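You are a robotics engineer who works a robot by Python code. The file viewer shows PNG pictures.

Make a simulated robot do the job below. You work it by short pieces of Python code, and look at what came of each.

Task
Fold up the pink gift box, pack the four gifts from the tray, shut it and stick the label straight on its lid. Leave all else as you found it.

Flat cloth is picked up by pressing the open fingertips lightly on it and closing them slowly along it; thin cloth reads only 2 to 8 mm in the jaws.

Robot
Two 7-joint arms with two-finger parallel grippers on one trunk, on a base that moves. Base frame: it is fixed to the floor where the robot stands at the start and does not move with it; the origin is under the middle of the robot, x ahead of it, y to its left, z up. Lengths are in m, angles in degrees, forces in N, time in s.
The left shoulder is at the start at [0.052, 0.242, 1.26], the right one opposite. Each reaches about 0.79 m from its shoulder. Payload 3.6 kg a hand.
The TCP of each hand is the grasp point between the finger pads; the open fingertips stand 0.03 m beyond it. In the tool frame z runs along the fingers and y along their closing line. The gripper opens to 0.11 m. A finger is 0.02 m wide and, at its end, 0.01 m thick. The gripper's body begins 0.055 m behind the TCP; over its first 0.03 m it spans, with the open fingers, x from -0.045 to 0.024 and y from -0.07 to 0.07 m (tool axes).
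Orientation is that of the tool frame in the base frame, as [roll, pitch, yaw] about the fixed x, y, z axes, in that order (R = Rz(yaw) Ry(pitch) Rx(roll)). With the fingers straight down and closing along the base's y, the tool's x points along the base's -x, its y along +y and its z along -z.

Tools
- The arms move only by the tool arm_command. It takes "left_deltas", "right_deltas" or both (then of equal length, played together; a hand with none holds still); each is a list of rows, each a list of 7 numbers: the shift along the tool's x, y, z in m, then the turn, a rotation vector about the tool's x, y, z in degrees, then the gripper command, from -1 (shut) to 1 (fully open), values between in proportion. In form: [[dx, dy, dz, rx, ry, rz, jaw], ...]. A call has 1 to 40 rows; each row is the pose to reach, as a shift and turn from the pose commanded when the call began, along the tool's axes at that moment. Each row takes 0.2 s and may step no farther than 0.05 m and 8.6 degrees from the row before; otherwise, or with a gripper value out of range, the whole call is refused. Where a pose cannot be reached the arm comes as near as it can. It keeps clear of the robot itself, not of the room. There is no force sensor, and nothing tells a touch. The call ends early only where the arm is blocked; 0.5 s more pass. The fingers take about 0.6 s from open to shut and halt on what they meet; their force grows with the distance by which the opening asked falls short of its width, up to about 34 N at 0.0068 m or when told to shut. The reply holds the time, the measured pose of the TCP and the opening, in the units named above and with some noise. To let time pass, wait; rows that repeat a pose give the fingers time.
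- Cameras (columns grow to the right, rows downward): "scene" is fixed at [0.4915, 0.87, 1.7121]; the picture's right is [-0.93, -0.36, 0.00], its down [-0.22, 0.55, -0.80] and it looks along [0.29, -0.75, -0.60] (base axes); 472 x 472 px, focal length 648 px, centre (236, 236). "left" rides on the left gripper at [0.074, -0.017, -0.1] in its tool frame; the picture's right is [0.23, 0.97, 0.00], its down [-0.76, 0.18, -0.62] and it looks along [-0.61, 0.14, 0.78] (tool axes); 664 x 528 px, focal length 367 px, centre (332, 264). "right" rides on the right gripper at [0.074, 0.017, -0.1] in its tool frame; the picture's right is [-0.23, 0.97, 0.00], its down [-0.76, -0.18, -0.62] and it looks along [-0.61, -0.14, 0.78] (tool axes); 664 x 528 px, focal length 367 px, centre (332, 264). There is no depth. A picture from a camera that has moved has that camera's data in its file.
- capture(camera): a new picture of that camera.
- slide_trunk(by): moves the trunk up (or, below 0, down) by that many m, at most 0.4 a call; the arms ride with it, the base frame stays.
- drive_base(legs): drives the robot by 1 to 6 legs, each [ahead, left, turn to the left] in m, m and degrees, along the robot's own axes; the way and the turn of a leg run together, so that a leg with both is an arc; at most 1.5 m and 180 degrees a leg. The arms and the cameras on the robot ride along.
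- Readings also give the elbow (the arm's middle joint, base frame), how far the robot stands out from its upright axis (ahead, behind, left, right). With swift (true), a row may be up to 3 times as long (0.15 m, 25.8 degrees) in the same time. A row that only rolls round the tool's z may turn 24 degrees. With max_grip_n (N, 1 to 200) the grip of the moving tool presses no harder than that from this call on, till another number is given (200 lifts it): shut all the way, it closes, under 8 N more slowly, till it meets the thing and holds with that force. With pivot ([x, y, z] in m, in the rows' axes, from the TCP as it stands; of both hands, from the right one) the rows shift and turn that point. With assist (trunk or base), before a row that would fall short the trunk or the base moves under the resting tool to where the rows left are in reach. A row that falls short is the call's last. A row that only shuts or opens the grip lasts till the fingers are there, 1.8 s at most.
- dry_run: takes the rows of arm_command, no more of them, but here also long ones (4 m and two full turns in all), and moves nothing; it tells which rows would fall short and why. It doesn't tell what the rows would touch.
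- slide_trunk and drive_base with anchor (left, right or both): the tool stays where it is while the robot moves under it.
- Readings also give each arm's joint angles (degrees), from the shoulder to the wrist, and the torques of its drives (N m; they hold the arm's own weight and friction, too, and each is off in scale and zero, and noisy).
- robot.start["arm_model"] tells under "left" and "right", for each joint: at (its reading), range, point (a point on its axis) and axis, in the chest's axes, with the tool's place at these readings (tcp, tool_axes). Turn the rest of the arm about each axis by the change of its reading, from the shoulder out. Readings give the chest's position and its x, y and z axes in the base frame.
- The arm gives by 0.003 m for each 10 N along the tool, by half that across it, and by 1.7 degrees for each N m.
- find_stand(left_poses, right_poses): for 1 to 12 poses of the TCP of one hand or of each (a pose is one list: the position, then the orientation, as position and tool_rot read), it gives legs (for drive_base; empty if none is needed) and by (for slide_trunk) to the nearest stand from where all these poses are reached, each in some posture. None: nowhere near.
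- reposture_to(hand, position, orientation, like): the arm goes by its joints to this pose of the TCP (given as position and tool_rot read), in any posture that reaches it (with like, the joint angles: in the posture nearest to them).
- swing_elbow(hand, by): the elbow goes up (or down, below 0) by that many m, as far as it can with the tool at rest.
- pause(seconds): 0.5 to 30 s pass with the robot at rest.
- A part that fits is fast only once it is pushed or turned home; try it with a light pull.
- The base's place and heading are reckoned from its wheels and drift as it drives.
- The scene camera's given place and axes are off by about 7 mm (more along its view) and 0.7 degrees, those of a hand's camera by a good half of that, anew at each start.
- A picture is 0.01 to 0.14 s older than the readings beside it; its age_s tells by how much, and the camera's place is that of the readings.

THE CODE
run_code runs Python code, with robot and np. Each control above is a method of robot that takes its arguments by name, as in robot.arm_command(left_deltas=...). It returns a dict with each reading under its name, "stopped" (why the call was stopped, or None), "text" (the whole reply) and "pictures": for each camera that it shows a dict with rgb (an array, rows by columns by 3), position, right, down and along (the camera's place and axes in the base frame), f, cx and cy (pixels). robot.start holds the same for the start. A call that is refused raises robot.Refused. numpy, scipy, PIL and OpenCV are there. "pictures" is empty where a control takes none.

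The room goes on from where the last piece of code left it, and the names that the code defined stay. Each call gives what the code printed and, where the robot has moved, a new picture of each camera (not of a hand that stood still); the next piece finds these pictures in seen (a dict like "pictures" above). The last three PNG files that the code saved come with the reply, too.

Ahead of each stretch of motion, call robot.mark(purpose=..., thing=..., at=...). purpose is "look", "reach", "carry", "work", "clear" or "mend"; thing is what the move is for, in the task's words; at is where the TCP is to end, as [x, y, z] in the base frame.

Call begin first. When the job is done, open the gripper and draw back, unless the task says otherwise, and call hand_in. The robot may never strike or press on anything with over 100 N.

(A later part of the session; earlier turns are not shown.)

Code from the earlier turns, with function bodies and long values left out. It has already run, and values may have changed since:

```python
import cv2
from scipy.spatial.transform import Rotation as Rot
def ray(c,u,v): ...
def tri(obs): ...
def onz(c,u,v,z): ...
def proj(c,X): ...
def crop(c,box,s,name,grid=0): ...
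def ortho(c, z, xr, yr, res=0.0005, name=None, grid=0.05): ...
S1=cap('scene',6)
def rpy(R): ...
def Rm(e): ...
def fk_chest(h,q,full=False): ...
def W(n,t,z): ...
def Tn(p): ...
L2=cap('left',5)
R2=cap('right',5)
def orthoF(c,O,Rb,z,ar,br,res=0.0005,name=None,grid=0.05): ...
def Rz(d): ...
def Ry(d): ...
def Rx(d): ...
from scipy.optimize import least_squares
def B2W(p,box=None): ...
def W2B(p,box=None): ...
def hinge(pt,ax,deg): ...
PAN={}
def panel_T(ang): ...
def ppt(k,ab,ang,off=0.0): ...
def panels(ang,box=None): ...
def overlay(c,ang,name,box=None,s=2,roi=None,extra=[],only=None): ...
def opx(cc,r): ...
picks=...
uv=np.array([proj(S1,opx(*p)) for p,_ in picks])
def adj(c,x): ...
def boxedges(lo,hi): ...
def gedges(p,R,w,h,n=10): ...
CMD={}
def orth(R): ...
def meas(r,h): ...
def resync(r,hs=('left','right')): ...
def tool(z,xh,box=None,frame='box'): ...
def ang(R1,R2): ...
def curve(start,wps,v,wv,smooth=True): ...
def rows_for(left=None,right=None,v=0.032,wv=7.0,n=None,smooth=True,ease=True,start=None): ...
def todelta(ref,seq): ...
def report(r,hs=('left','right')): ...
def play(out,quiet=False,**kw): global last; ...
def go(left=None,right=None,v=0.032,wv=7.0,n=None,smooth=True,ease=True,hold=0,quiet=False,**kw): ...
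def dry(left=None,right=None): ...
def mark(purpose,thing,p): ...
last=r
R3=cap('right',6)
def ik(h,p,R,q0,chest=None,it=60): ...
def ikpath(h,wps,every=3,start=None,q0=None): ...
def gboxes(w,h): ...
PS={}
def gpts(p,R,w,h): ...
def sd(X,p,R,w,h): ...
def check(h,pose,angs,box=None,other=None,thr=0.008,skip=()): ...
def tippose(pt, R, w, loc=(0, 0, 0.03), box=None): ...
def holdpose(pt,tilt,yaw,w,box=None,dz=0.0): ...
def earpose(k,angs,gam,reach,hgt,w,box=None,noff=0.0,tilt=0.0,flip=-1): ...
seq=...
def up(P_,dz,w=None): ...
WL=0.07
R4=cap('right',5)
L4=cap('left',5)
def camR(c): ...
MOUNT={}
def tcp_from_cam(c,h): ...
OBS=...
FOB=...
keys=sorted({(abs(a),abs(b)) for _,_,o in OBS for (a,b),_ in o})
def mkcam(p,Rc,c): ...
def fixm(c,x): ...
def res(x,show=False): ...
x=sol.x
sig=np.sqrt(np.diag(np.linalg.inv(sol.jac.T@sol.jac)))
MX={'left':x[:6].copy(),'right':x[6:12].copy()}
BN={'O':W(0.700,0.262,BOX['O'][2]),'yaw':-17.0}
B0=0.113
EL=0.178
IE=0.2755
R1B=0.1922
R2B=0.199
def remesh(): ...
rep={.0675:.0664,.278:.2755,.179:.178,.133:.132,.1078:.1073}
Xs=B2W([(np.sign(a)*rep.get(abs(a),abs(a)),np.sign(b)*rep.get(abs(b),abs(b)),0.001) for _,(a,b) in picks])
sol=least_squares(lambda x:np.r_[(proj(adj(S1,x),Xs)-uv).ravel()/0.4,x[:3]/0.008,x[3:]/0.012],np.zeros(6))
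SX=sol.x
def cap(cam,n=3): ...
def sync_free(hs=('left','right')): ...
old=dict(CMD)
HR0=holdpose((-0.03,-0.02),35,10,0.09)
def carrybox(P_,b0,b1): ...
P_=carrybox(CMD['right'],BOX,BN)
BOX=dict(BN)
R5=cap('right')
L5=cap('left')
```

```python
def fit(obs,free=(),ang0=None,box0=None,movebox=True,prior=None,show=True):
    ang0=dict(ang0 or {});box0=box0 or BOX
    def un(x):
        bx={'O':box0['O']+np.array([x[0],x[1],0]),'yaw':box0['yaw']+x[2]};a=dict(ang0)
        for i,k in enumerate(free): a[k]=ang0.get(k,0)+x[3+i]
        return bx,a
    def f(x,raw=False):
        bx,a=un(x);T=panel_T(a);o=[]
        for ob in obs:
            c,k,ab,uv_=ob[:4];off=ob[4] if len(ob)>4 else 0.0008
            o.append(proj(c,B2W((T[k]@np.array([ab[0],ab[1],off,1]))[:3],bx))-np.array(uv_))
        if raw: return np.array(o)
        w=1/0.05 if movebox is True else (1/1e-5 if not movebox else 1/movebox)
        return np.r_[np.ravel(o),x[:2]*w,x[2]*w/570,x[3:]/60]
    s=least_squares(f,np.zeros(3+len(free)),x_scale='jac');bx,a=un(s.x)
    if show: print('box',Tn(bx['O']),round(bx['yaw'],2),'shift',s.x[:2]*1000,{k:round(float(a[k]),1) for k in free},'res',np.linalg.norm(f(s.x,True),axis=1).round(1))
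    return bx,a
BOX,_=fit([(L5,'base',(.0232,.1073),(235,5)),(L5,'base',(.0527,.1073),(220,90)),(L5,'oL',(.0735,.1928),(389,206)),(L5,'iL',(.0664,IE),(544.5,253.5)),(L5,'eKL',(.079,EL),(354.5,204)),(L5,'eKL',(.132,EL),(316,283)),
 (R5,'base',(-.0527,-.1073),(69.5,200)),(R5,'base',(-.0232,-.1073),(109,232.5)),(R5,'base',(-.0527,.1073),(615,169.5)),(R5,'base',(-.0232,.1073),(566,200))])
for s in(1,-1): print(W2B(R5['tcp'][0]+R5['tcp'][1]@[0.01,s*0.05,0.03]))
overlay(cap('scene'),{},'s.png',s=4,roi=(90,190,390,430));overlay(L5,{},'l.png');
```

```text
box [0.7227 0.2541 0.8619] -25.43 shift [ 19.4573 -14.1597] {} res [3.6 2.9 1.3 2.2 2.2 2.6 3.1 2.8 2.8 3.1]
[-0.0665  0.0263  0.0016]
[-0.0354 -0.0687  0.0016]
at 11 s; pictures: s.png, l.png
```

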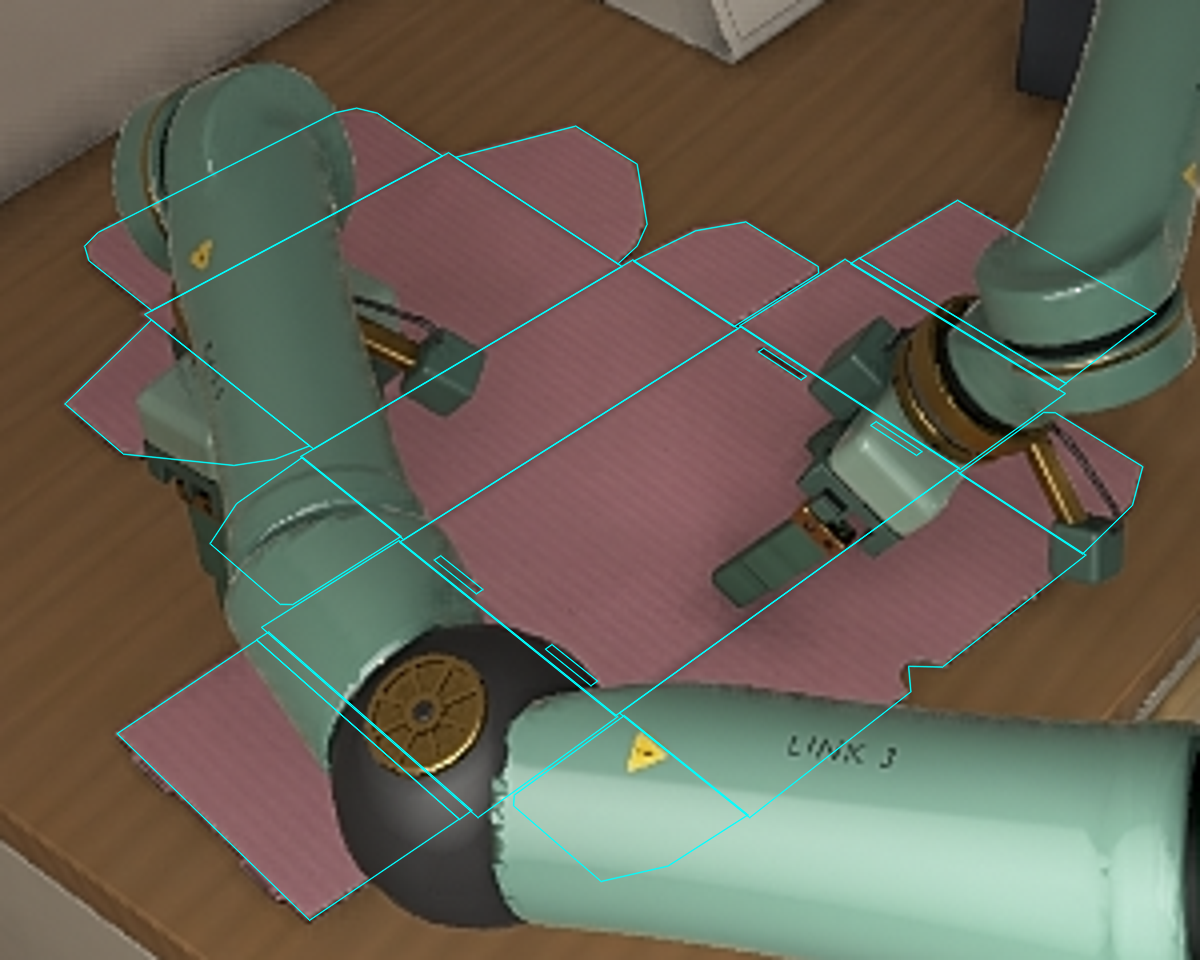

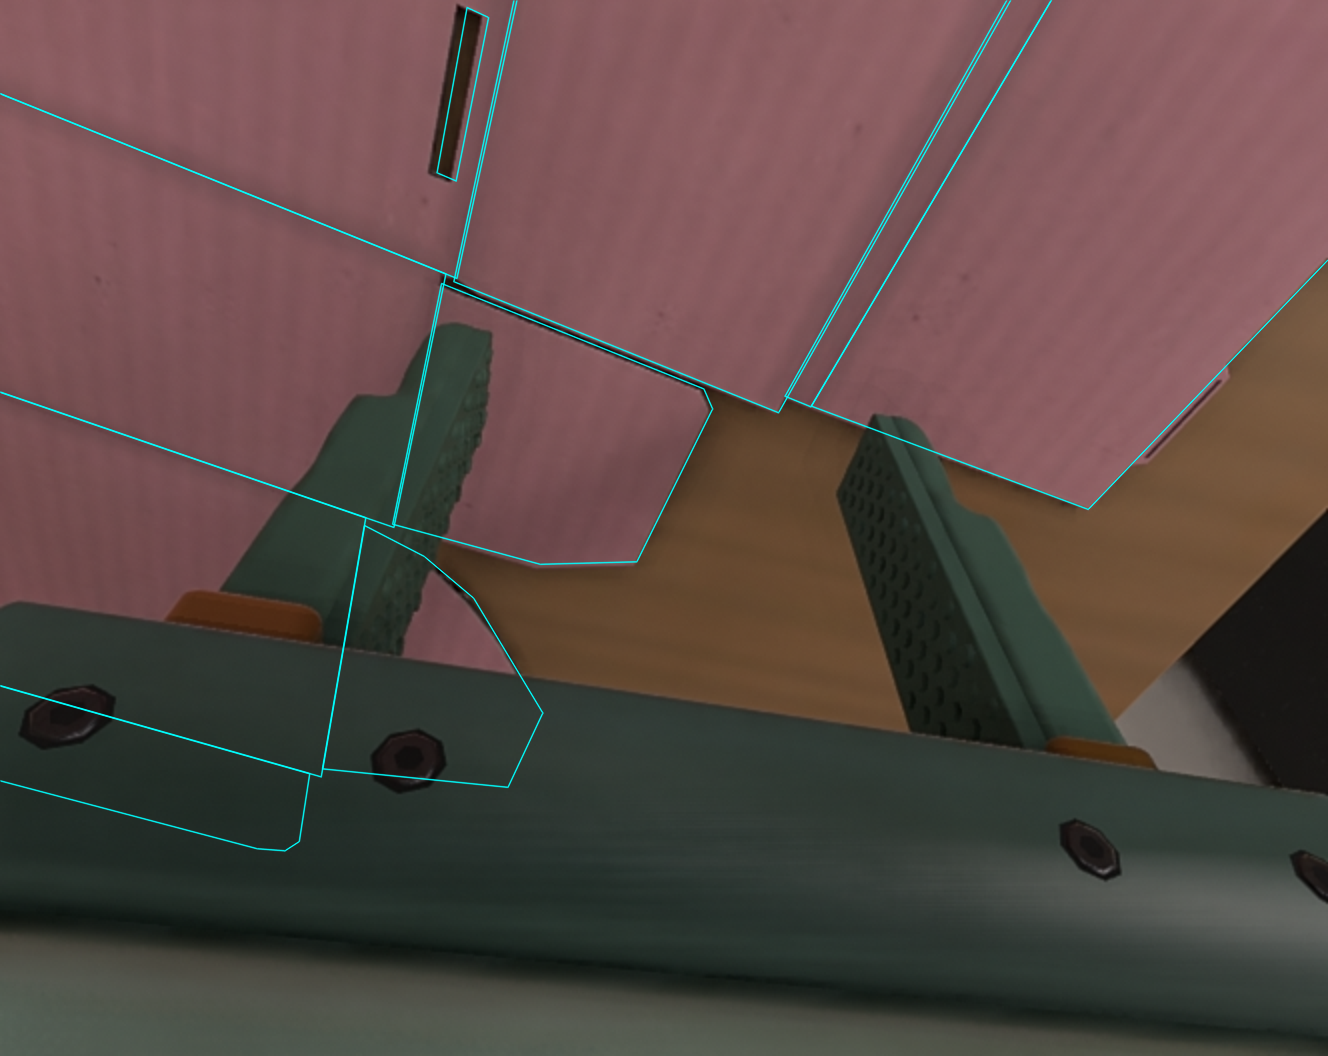

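```python
BN={'O':W(0.683,0.250,BOX['O'][2]),'yaw':BOX['yaw']}
HR0=holdpose((-0.022,-0.02),33,3,0.09);HR1=holdpose((-0.022,-0.02),33,3,0.09,BN)
ikpath('right',[up(HR0,0.004),HR0,HR1],1)
LP=[earpose('eKL',a,g,0.033,0.046,0.004,BN) for a,g in seq]
for (a,g),P_ in zip(seq,LP): print(a,check('left',P_,a,BN,HR1,skip=('eKL',),thr=0.015),'|',check('right',HR1,a,BN,skip=('base',),thr=0.015))
Rv=tool((0,-np.sin(np.radians(5)),-np.cos(np.radians(5))),(-1,0,0),BN)
E0=tippose((0.108,0.183,0.0),Rv,WL,loc=(0,WL/2,0.03),box=BN)
ikpath('left',[E0]+LP)
dry(left=[E0]+LP);dry(right=[HR0,HR1])
```

```text
0 [ 106.   12. -117.  114. -157.   87.  -95.] e0.000 elbow [ 0.6  -0.03  1.18] wrist [0.56 0.23 1.05]
1 [ 106.   10. -116.  110. -153.   88.  -93.] e0.000 elbow [ 0.6  -0.02  1.18] wrist [0.58 0.24 1.06]
2 [ 106.    8. -116.  107. -151.   91.  -91.] e0.000 elbow [ 0.6  -0.01  1.18] wrist [0.59 0.25 1.06]
3 [ 107.    8. -117.  110. -152.   92.  -88.] e0.000 elbow [ 0.6  -0.01  1.18] wrist [0.57 0.25 1.05]
4 [ 108.    7. -118.  114. -153.   94.  -84.] e0.000 elbow [ 0.6  -0.01  1.19] wrist [0.55 0.24 1.05]
{'eKL': 38} tip+/table 12 | tip+/table 2, tip-/table 2
{'K': 20, 'eKL': 38}  | tip+/table 2, tip-/table 2
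{'K': 45, 'eKL': 30}  | tip+/table 2, tip-/table 2
{'K': 70, 'eKL': 15}  | tip+/table 2, tip-/table 2
{'K': 90, 'eKL': 3}  | tip+/table 2, tip-/table 2
{'K': 110}  | tip+/table 2, tip-/table 2
{'K': 125} motor/dL 12 | wrist/tuck 1, tip+/table 2, tip-/table 2
0 [  81.   19.  -65.   62.  109. -117.   72.] e0.000 elbow [0.57 0.56 1.07] wrist [0.81 0.41 1.1 ]
3 [  77.   18.  -57.   56.  112. -109.   56.] e0.000 elbow [0.56 0.56 1.05] wrist [0.82 0.45 1.07]
6 [  74.   18.  -47.   44.  124. -108.   41.] e0.000 elbow [0.56 0.56 1.04] wrist [0.84 0.51 1.04]
9 [  69.   20.  -39.   47.  128. -107.   30.] e0.000 elbow [0.54 0.57 1.03] wrist [0.83 0.54 1.03]
12 [  63.   23.  -34.   59.  127. -106.   15.] e0.000 elbow [0.52 0.59 1.  ] wrist [0.81 0.55 1.03]
15 [  61.   23.  -30.   61.  129. -112.   -3.] e0.000 elbow [0.52 0.59 1.  ] wrist [0.8  0.56 1.03]
18 [  61.   22.  -27.   62.  129. -117.  -20.] e0.000 elbow [0.52 0.59 0.99] wrist [0.8  0.56 1.04]
21 [  56.   22.  -23.   71.  124. -117.  -36.] e0.000 elbow [0.5  0.59 0.97] wrist [0.78 0.56 1.04]
24 [  43.   23.  -13.   89.  112. -107.  -53.] e0.000 elbow [0.46 0.6  0.93] wrist [0.72 0.56 1.03]
26 [  36.   21.   -8.   96.  105. -102.  -63.] e0.000 elbow [0.43 0.59 0.91] wrist [0.69 0.56 1.02]
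every row is in reach
every row is in reach
at 11 s; pictures: scene
```

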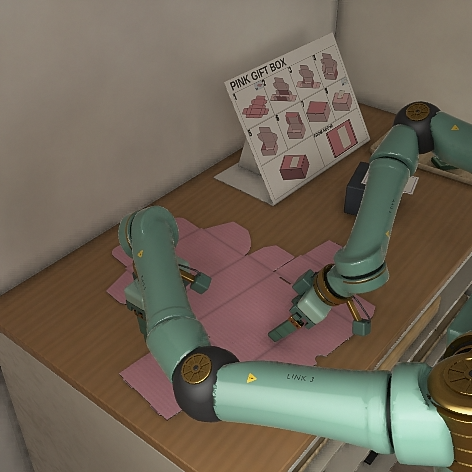

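```python
HR0=holdpose((-0.026,-0.028),37,4,0.09,dz=-0.003);HR1=holdpose((-0.026,-0.028),37,4,0.09,BN,dz=-0.003)
mark('mend','pink gift box',HR0[0])
r=go(right=[up(CMD['right'],0.008),up(HR0,0.008),HR0+(0.005,)],left=[up(E0,0.014)],v=0.015,wv=5,quiet=True)
mark('carry','pink gift box',HR1[0])
r=go(right=[HR1],v=0.011)
BOX=dict(BN)
R5=cap('right');L5=cap('left');print(R5['dreply'],L5['dreply'])
overlay(R5,{},'r.png',extra=gedges(*R5['tcp'],'right',2));overlay(L5,{},'l.png',extra=gedges(*L5['tcp'],'left',2));
```

```text
t 14.2 rows 5
left box [0.0671 0.14   0.0465] err(box) [-2.2 -0.9 -0.5] rot 0.2 w 0.0702 q [81.0, 16.4, -64.7, 60.5, 107.8, -116.6, 68.1] tq [19.65, 0.3, 5.4, 2.72, 0.05, 0.23, -0.14]
right box [-0.0752 -0.0369  0.0299] err(box) [-0.5  1.7  1.9] rot 0.8 w 0.0896 q [109.0, 5.3, -121.7, 118.1, -159.0, 96.0, -79.3] tq [9.0, -0.61, 3.46, 1.35, 0.99, -0.14, 0.22]
[-0.0002 -0.0003 -0.0015] [-0.0005  0.0009 -0.0016]
at 14 s; pictures: scene, right, left, r.png, l.png
```

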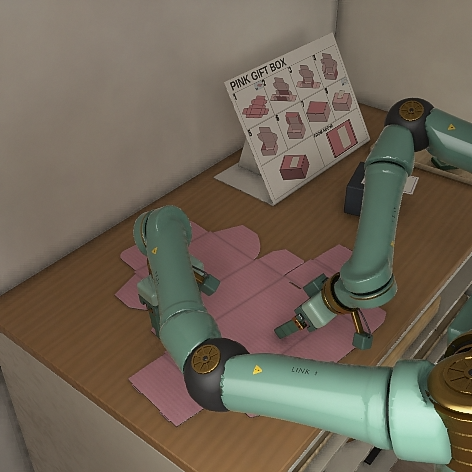

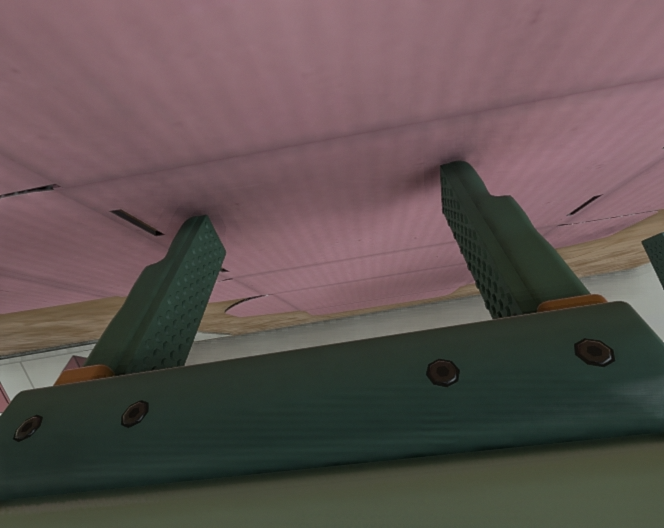

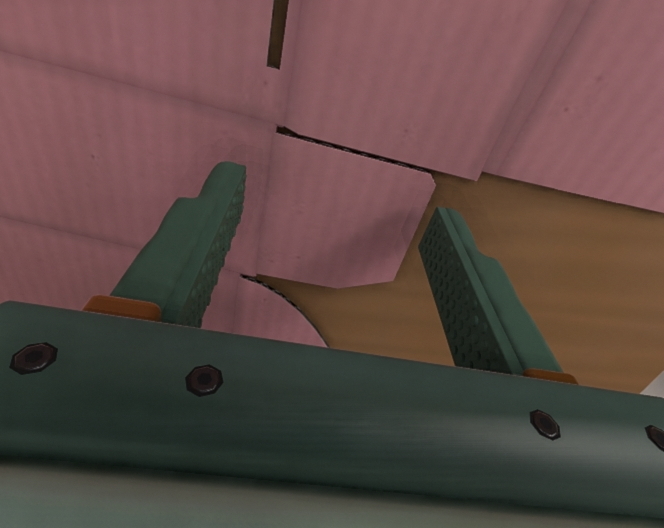

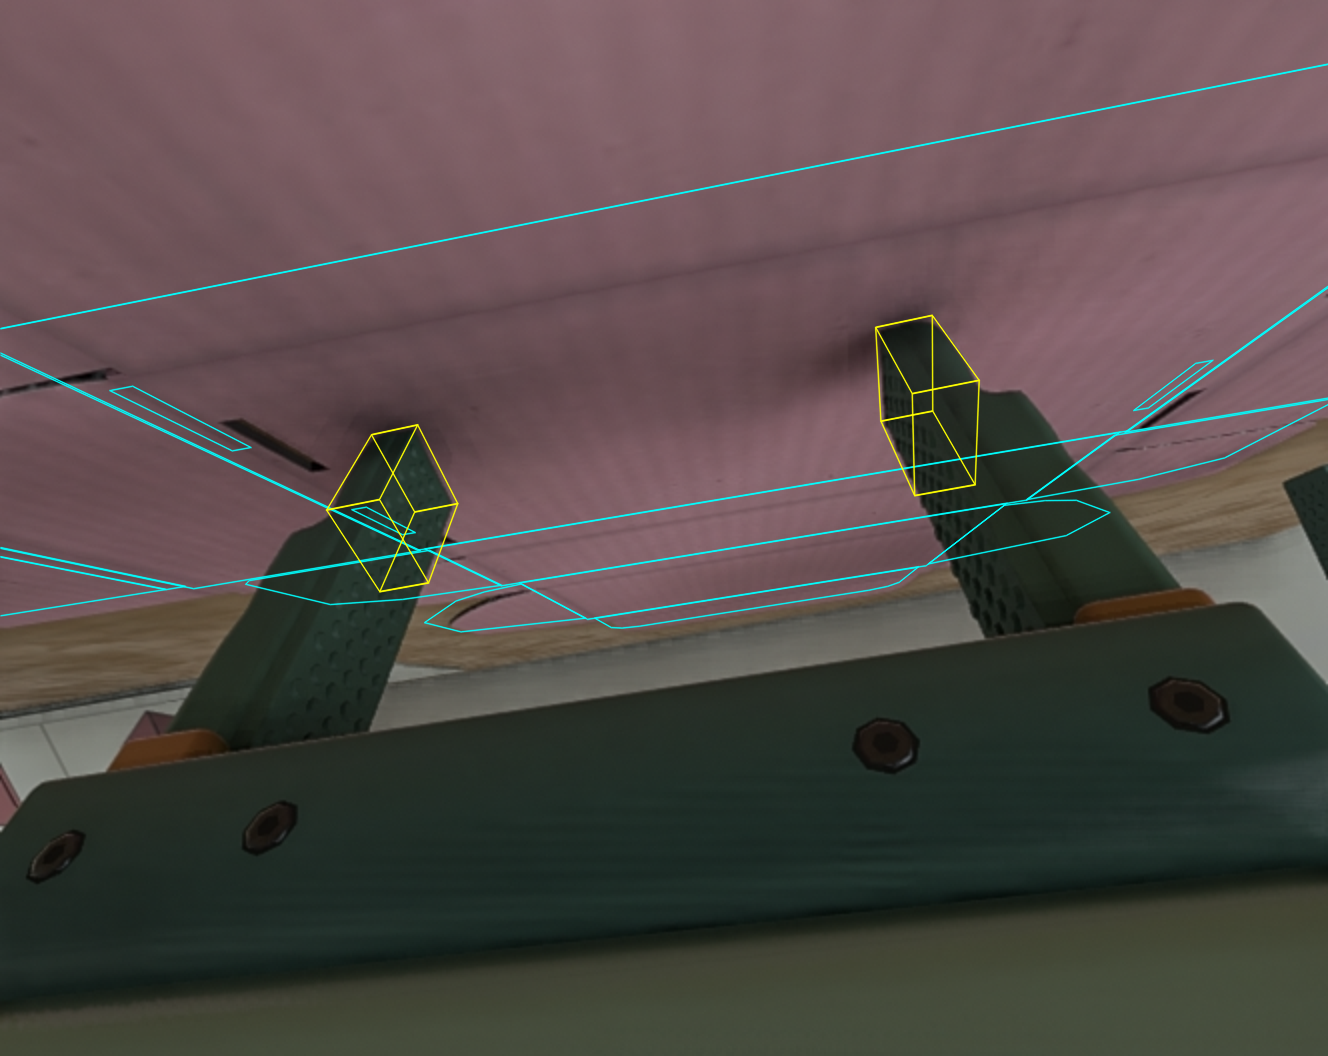

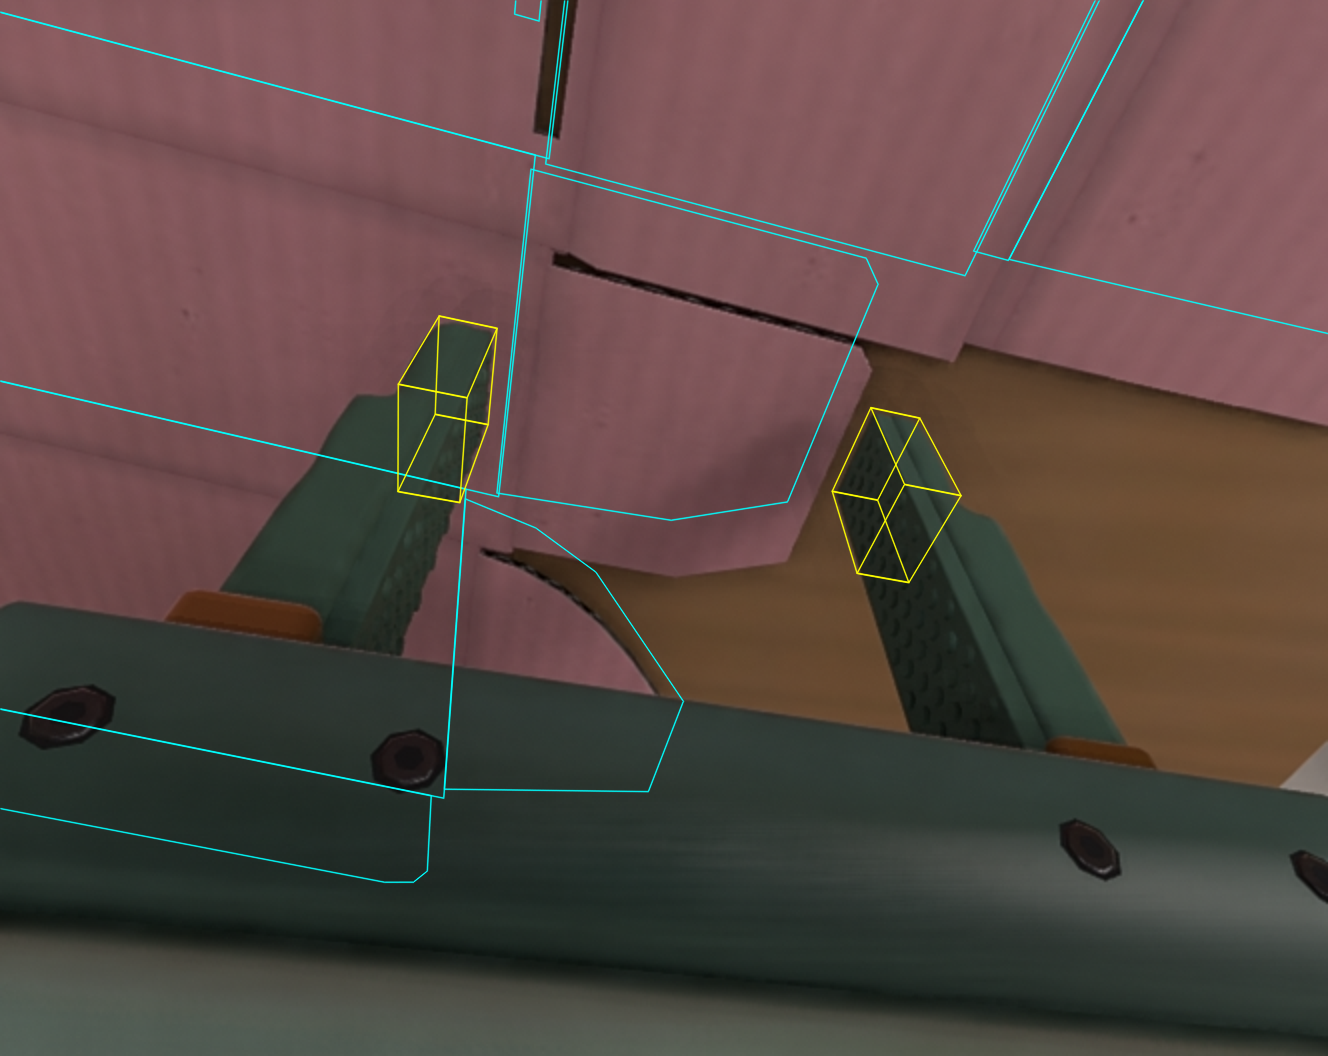

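```python
BOX,_=fit([(L5,'base',(.0527,.1073),(273.3,68)),(L5,'oL',(.0735,.1928),(477.3,181)),(L5,'eKL',(.079,EL),(435.7,185)),(L5,'eKL',(.132,EL),(394,280.5)),(L5,'eKL',(.145,.153),(338,288.5)),
 (R5,'base',(-.0527,-.1073),(116,210)),(R5,'base',(-.0232,-.1073),(160,235)),(R5,'base',(-.0527,.1073),(597.5,196)),(R5,'base',(-.0232,.1073),(571,214))])
for s in(1,-1): print(W2B(R5['tcp'][0]+R5['tcp'][1]@[0.01,s*0.05,0.03]))
LP=[earpose('eKL',a,g,0.033,0.043,0.004) for a,g in seq]
Rv=tool((0,-np.sin(np.radians(5)),-np.cos(np.radians(5))),(-1,0,0))
E0=tippose((0.104,0.183,0.0),Rv,WL,loc=(0,WL/2,0.03))
ikpath('left',[E0]+LP)
dry(left=[E0]+LP)
overlay(cap('scene'),{},'s.png',s=4,roi=(90,190,390,430));overlay(L5,{},'l.png');
```

```text
box [0.7282 0.2306 0.8619] -15.87 shift [ 37.5677 -31.8155] {} res [45.  20.9 17.9  2.5  8.9 49.9 35.5 59.6 42.5]
[-0.07    0.049   0.0017]
[-0.0795 -0.0506  0.0014]
0 [  81.   15.  -65.   56.  105. -114.   68.] e0.000 elbow [0.57 0.54 1.07] wrist [0.82 0.4  1.09]
3 [  78.   16.  -57.   50.  108. -104.   59.] e0.000 elbow [0.56 0.55 1.06] wrist [0.83 0.45 1.07]
6 [  73.   18.  -46.   45.  118. -100.   45.] e0.000 elbow [0.55 0.56 1.04] wrist [0.84 0.52 1.04]
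9 [ 67.  21. -39.  51. 122. -97.  33.] e0.000 elbow [0.54 0.58 1.02] wrist [0.82 0.54 1.03]
12 [ 61.  24. -34.  63. 120. -95.  17.] e0.000 elbow [0.52 0.6  1.  ] wrist [0.8  0.55 1.03]
15 [ 59.  24. -30.  64. 121. -99.  -2.] e0.000 elbow [0.51 0.6  0.99] wrist [0.79 0.55 1.03]
18 [  59.   23.  -28.   65.  121. -104.  -20.] e0.000 elbow [0.51 0.6  0.99] wrist [0.79 0.55 1.03]
21 [  55.   23.  -25.   73.  115. -104.  -36.] e0.000 elbow [0.5  0.6  0.97] wrist [0.77 0.55 1.04]
24 [ 43.  24. -18.  90. 102. -93. -51.] e0.000 elbow [0.45 0.61 0.94] wrist [0.72 0.54 1.03]
26 [ 36.  24. -15.  98.  94. -86. -59.] e0.000 elbow [0.42 0.6  0.91] wrist [0.69 0.54 1.02]
every row is in reach
at 14 s; pictures: scene, s.png, l.png
```

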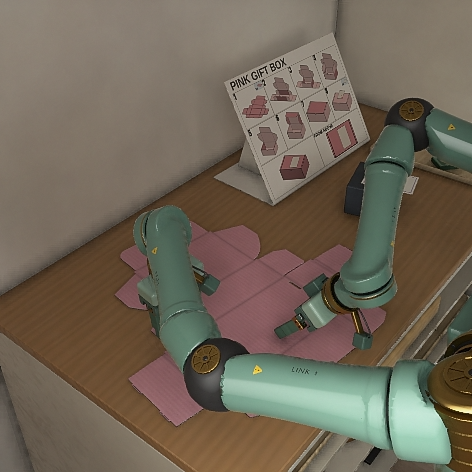

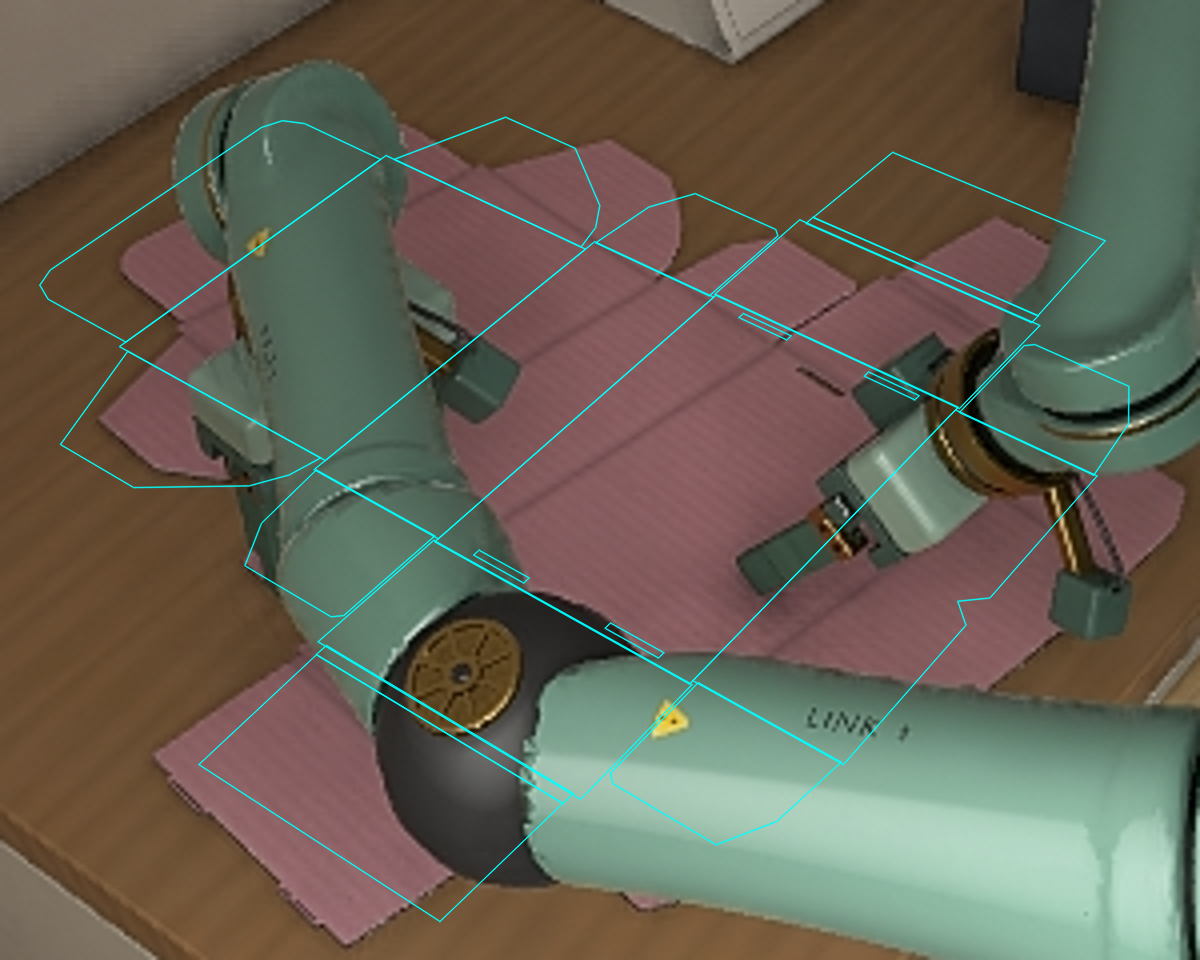

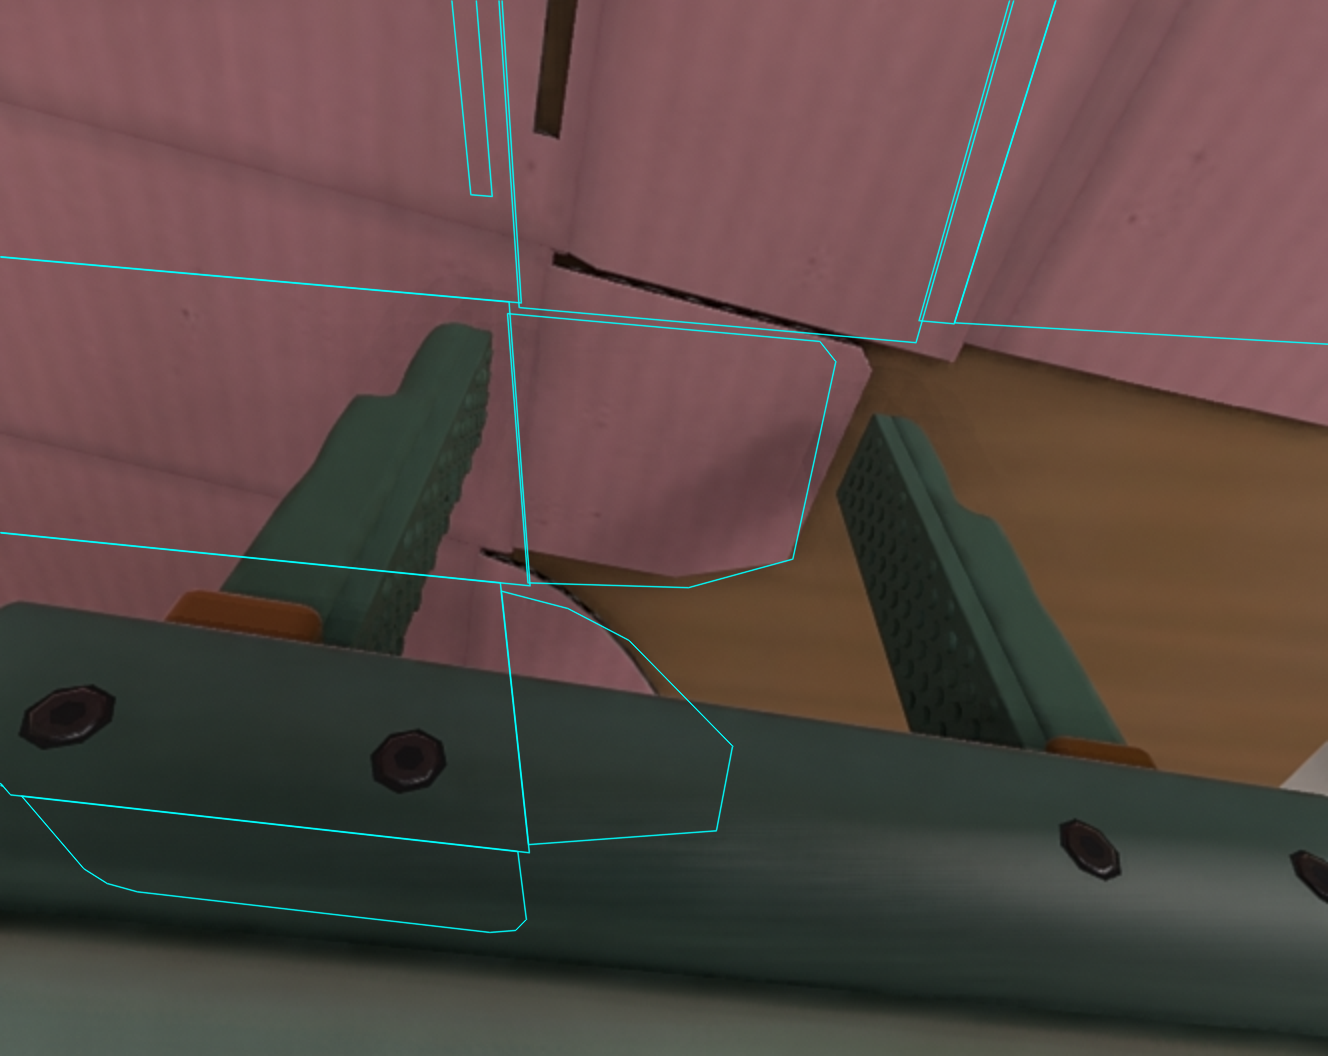

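```python
BOX,_=fit([(L5,'base',(.0527,.1073),(273.3,68)),(L5,'oL',(.0735,.1928),(477.3,181)),(L5,'eKL',(.079,EL),(435.7,185)),(L5,'eKL',(.132,EL),(394,280.5)),(L5,'eKL',(.145,.153),(338,288.5)),
 (R5,'base',(-.0527,-.1073),(116,210)),(R5,'base',(-.0232,-.1073),(160,235)),(R5,'base',(.0232,.1073),(597.5,196)),(R5,'base',(.0527,.1073),(571,214))],box0=BN)
for s in(1,-1): print(W2B(R5['tcp'][0]+R5['tcp'][1]@[0.01,s*0.05,0.03]))
LP=[earpose('eKL',a,g,0.033,0.043,0.004) for a,g in seq]
Rv=tool((0,-np.sin(np.radians(5)),-np.cos(np.radians(5))),(-1,0,0))
E0=tippose((0.104,0.183,0.0),Rv,WL,loc=(0,WL/2,0.03))
ikpath('left',[E0]+LP)
dry(left=[E0]+LP)
overlay(cap('scene'),{},'s.png',s=4,roi=(90,190,390,430));overlay(L5,{},'l.png');
```

```text
box [0.6997 0.2541 0.8619] -25.65 shift [17.1578 -0.9209] {} res [2.8 1.8 2.  0.7 1.5 3.4 1.9 2.1 3.3]
[-0.0455  0.0173  0.0017]
[-0.038  -0.0824  0.0014]
0 [  81.   14.  -64.   53.  104. -114.   62.] e0.000 elbow [0.57 0.54 1.07] wrist [0.83 0.4  1.08]
3 [  78.   14.  -54.   43.  113. -108.   46.] e0.000 elbow [0.57 0.54 1.07] wrist [0.85 0.47 1.07]
6 [  79.   11.  -43.   24.  124. -110.   30.] e0.000 elbow [0.57 0.53 1.07] wrist [0.86 0.53 1.03]
9 [  71.   17.  -37.   41.  127. -108.   24.] e0.000 elbow [0.55 0.56 1.04] wrist [0.84 0.55 1.03]
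12 [  66.   20.  -32.   51.  126. -109.    8.] e0.000 elbow [0.53 0.58 1.02] wrist [0.82 0.56 1.03]
15 [  65.   20.  -29.   51.  128. -114.   -9.] e0.000 elbow [0.53 0.58 1.01] wrist [0.82 0.56 1.03]
18 [  64.   19.  -26.   53.  127. -119.  -26.] e0.000 elbow [0.53 0.58 1.01] wrist [0.82 0.56 1.03]
21 [  59.   20.  -22.   63.  122. -117.  -41.] e0.000 elbow [0.51 0.59 0.99] wrist [0.8  0.56 1.04]
24 [  46.   22.  -14.   82.  111. -107.  -57.] e0.000 elbow [0.47 0.59 0.94] wrist [0.74 0.56 1.03]
26 [  38.   20.   -9.   90.  105. -101.  -66.] e0.000 elbow [0.44 0.59 0.92] wrist [0.71 0.56 1.02]
every row is in reach
at 14 s; pictures: scene, s.png, l.png
```

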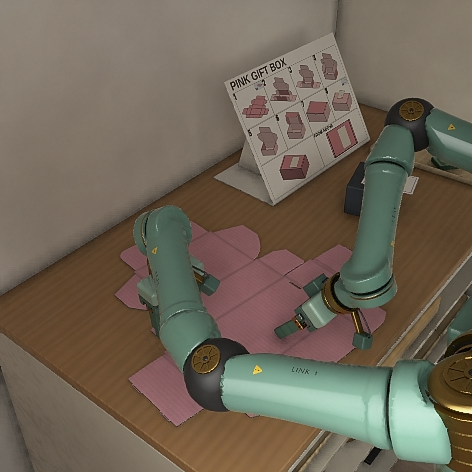

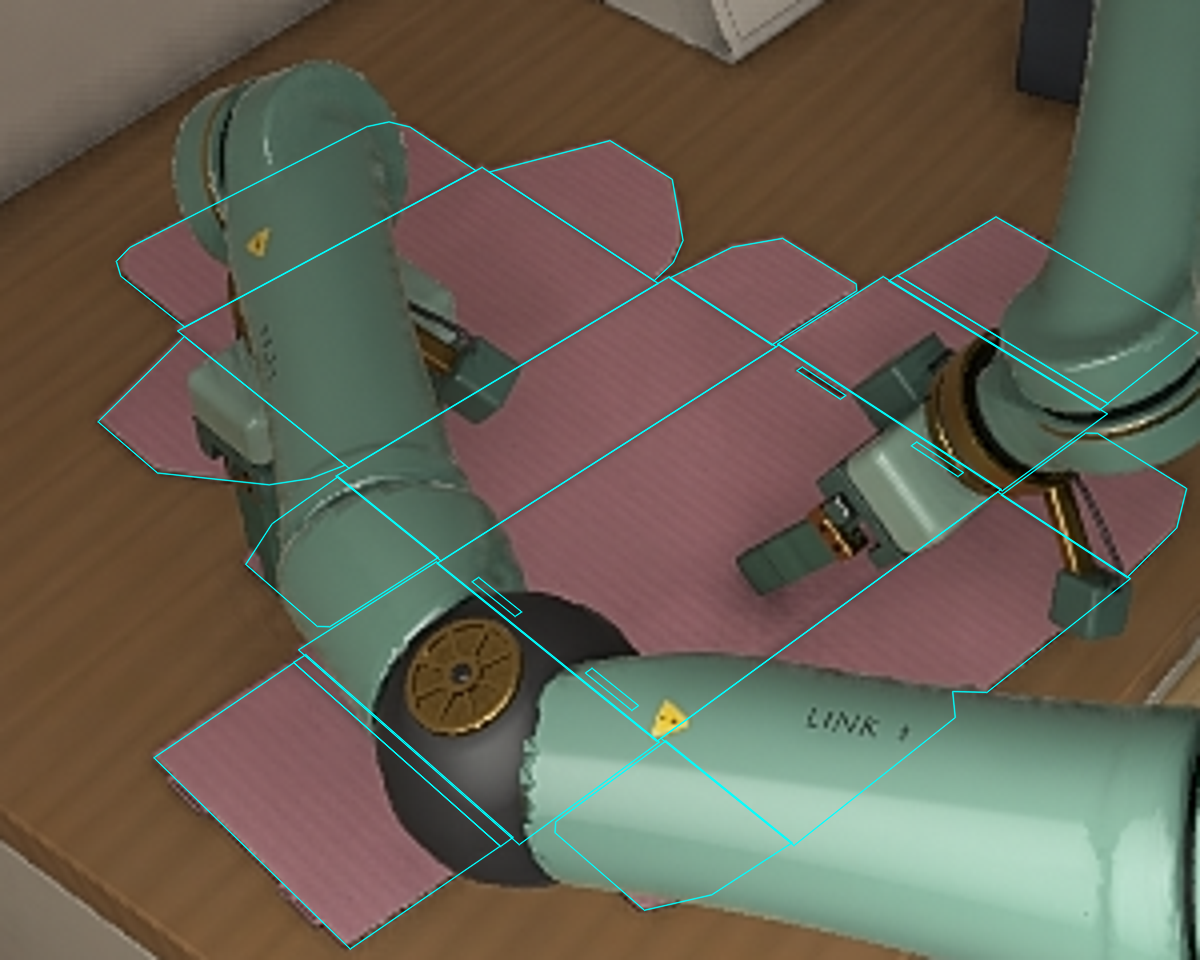

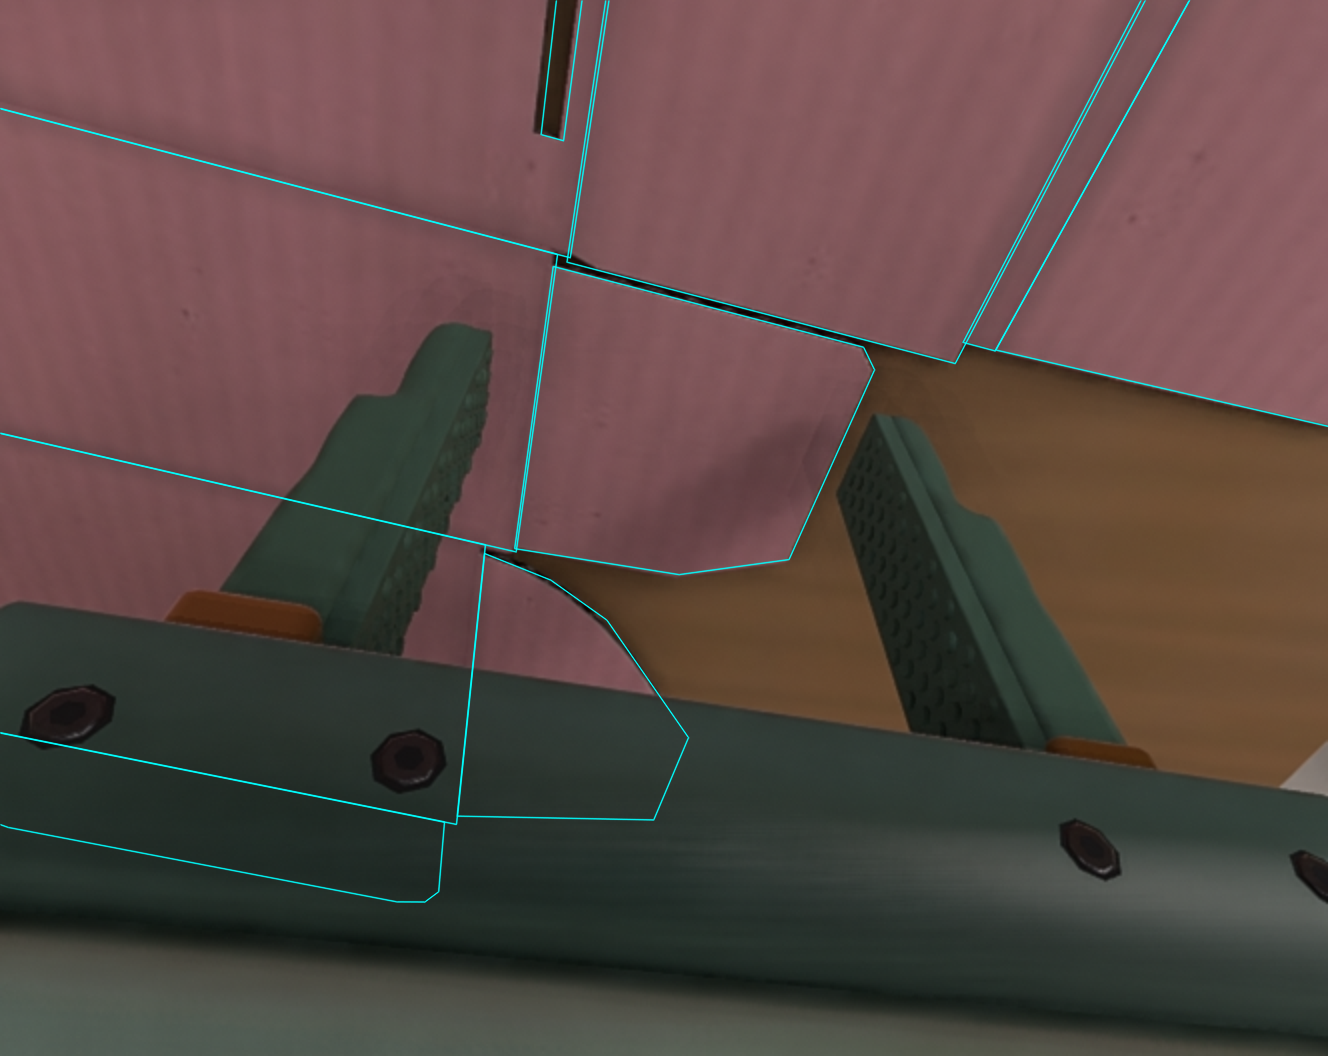

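```python
def liftpose(edge_pt,inward,alpha,w,xh,depth=0.0,box=None,gam=0.0):
    # outer finger's pad touches edge_pt (box frame) 'depth' back from its tip; fingers lean by alpha toward 'inward'
    inward=np.array(inward,float);al=np.radians(alpha);z=inward*np.sin(al)+np.array([0,0,-np.cos(al)])
    R=tool(z,xh,box)
    if gam: R=R@Ry(gam)
    s=-np.sign((Rz((box or BOX)['yaw'])@inward)@R[:,1])
    return tippose(edge_pt,R,w,loc=(0,s*w/2,0.03-depth),box=box)
E0=liftpose((0.104,0.1825,-0.0012),(0,-1,0),3,WL,(-1,0,0))
mark('reach','pink gift box',E0[0])
r=go(left=[up(E0,0.006),E0+(0.004,)],v=0.012)
L6=cap('left');print(L6['dreply'])
p,R,w=L6['tcp'];print(W2B(p+R@[0,w/2,0.03]),W2B(p+R@[0,-w/2,0.03]))
overlay(L6,{},'l.png',s=5,roi=(300,130,540,330),extra=gedges(*L6['tcp'],'left',2));
```

```text
t 15.3 rows 4
left box [0.103  0.1471 0.0314] err(box) [-1.  -2.   0.8] rot 0.2 w 0.0702 q [81.1, 13.0, -65.0, 53.0, 103.5, -114.2, 63.0] tq [19.69, -0.08, 4.89, 2.94, -0.01, 0.26, -0.14]
right box [-0.0524 -0.0338  0.0298] err(box) [-0.7  1.6  1.8] rot 0.7 w 0.0896 q [109.0, 5.4, -121.6, 118.1, -159.0, 96.0, -79.3] tq [9.82, -0.67, 3.41, 1.25, 0.81, -0.08, 0.21]
[-0.0011 -0.0007  0.0003]
[ 0.1037  0.1817 -0.0007] [0.1038 0.1116 0.0031]
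at 15 s; pictures: scene, left, l.png
```

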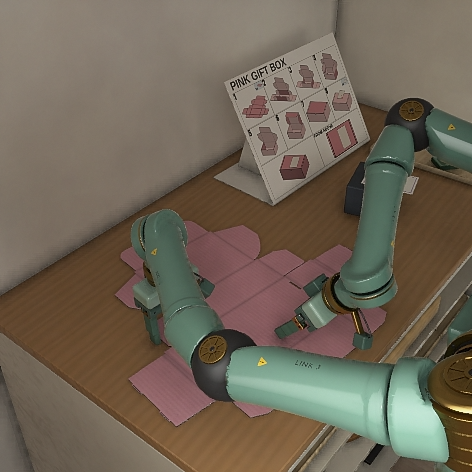

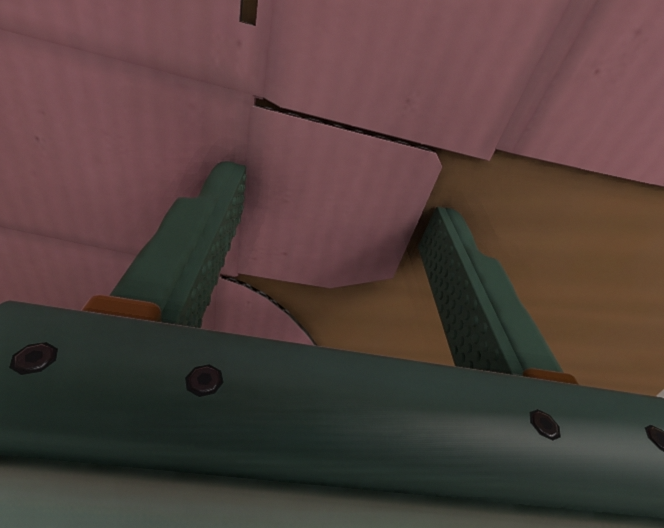

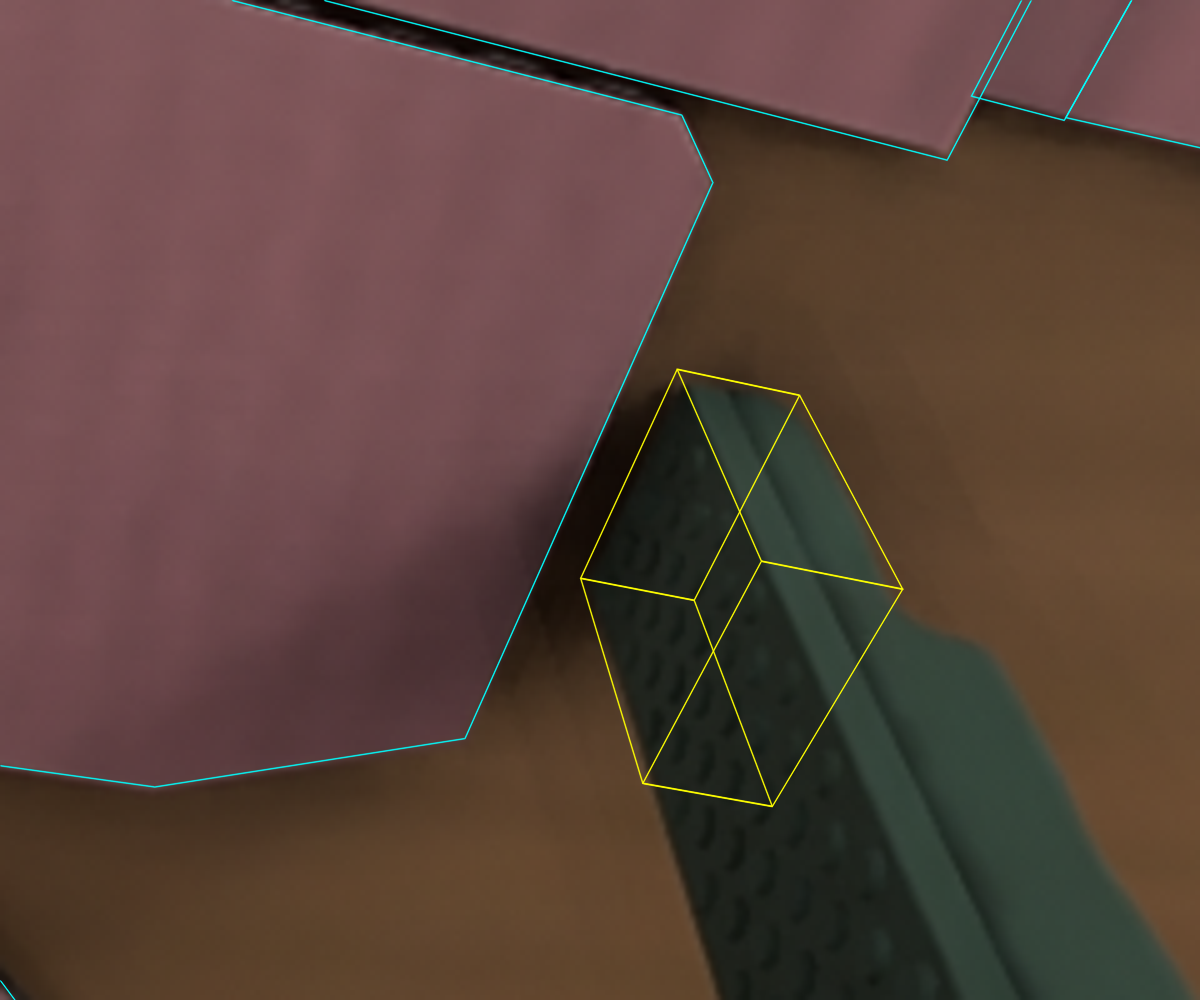

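```python
def arcb(phi,rad,a,hb=0.1105,s=1,z0=0.0):
    f=np.radians(phi);return (a,s*(hb+rad*np.cos(f)),z0+rad*np.sin(f))
wp=[liftpose((0.104,0.1766,-0.0018),(0,-1,0),3,WL,(-1,0,0))+(0.003,)]
for phi,al in[(4,5),(9,11),(15,20)]:
    wp.append(liftpose(arcb(phi,0.0658,0.104,z0=-0.0004),(0,-1,0),al,WL,(-1,0,0),depth=0.0014)+(0.004,))
mark('work','pink gift box',wp[-1][0])
r=go(left=wp,wv=4)
L6=cap('left');print(L6['dreply'])
p,R,w=L6['tcp'];print(W2B(p+R@[0,w/2,0.03]),W2B(p+R@[0,-w/2,0.03]))
overlay(L6,{'eKL':15},'l.png',extra=gedges(*L6['tcp'],'left',2));
```

```text
t 17.8 rows 10
left box [0.1026 0.1511 0.0577] err(box) [-1.5  0.1  2.2] rot 0.3 w 0.0702 q [79.4, 17.4, -56.4, 53.5, 113.5, -112.2, 56.3] tq [19.19, 0.72, 4.53, 3.48, 0.31, 0.32, -0.13]
right box [-0.0519 -0.0359  0.0313] err(box) [-0.1 -0.5  3.3] rot 0.7 w 0.0896 q [109.0, 5.4, -121.6, 118.1, -158.8, 96.1, -79.2] tq [10.03, -1.17, 3.65, 0.22, 0.41, -0.29, 0.12]
[0.0015 0.0009 0.0005]
[0.1019 0.1725 0.0171] [0.1016 0.1065 0.0409]
at 18 s; pictures: scene, left, l.png
```

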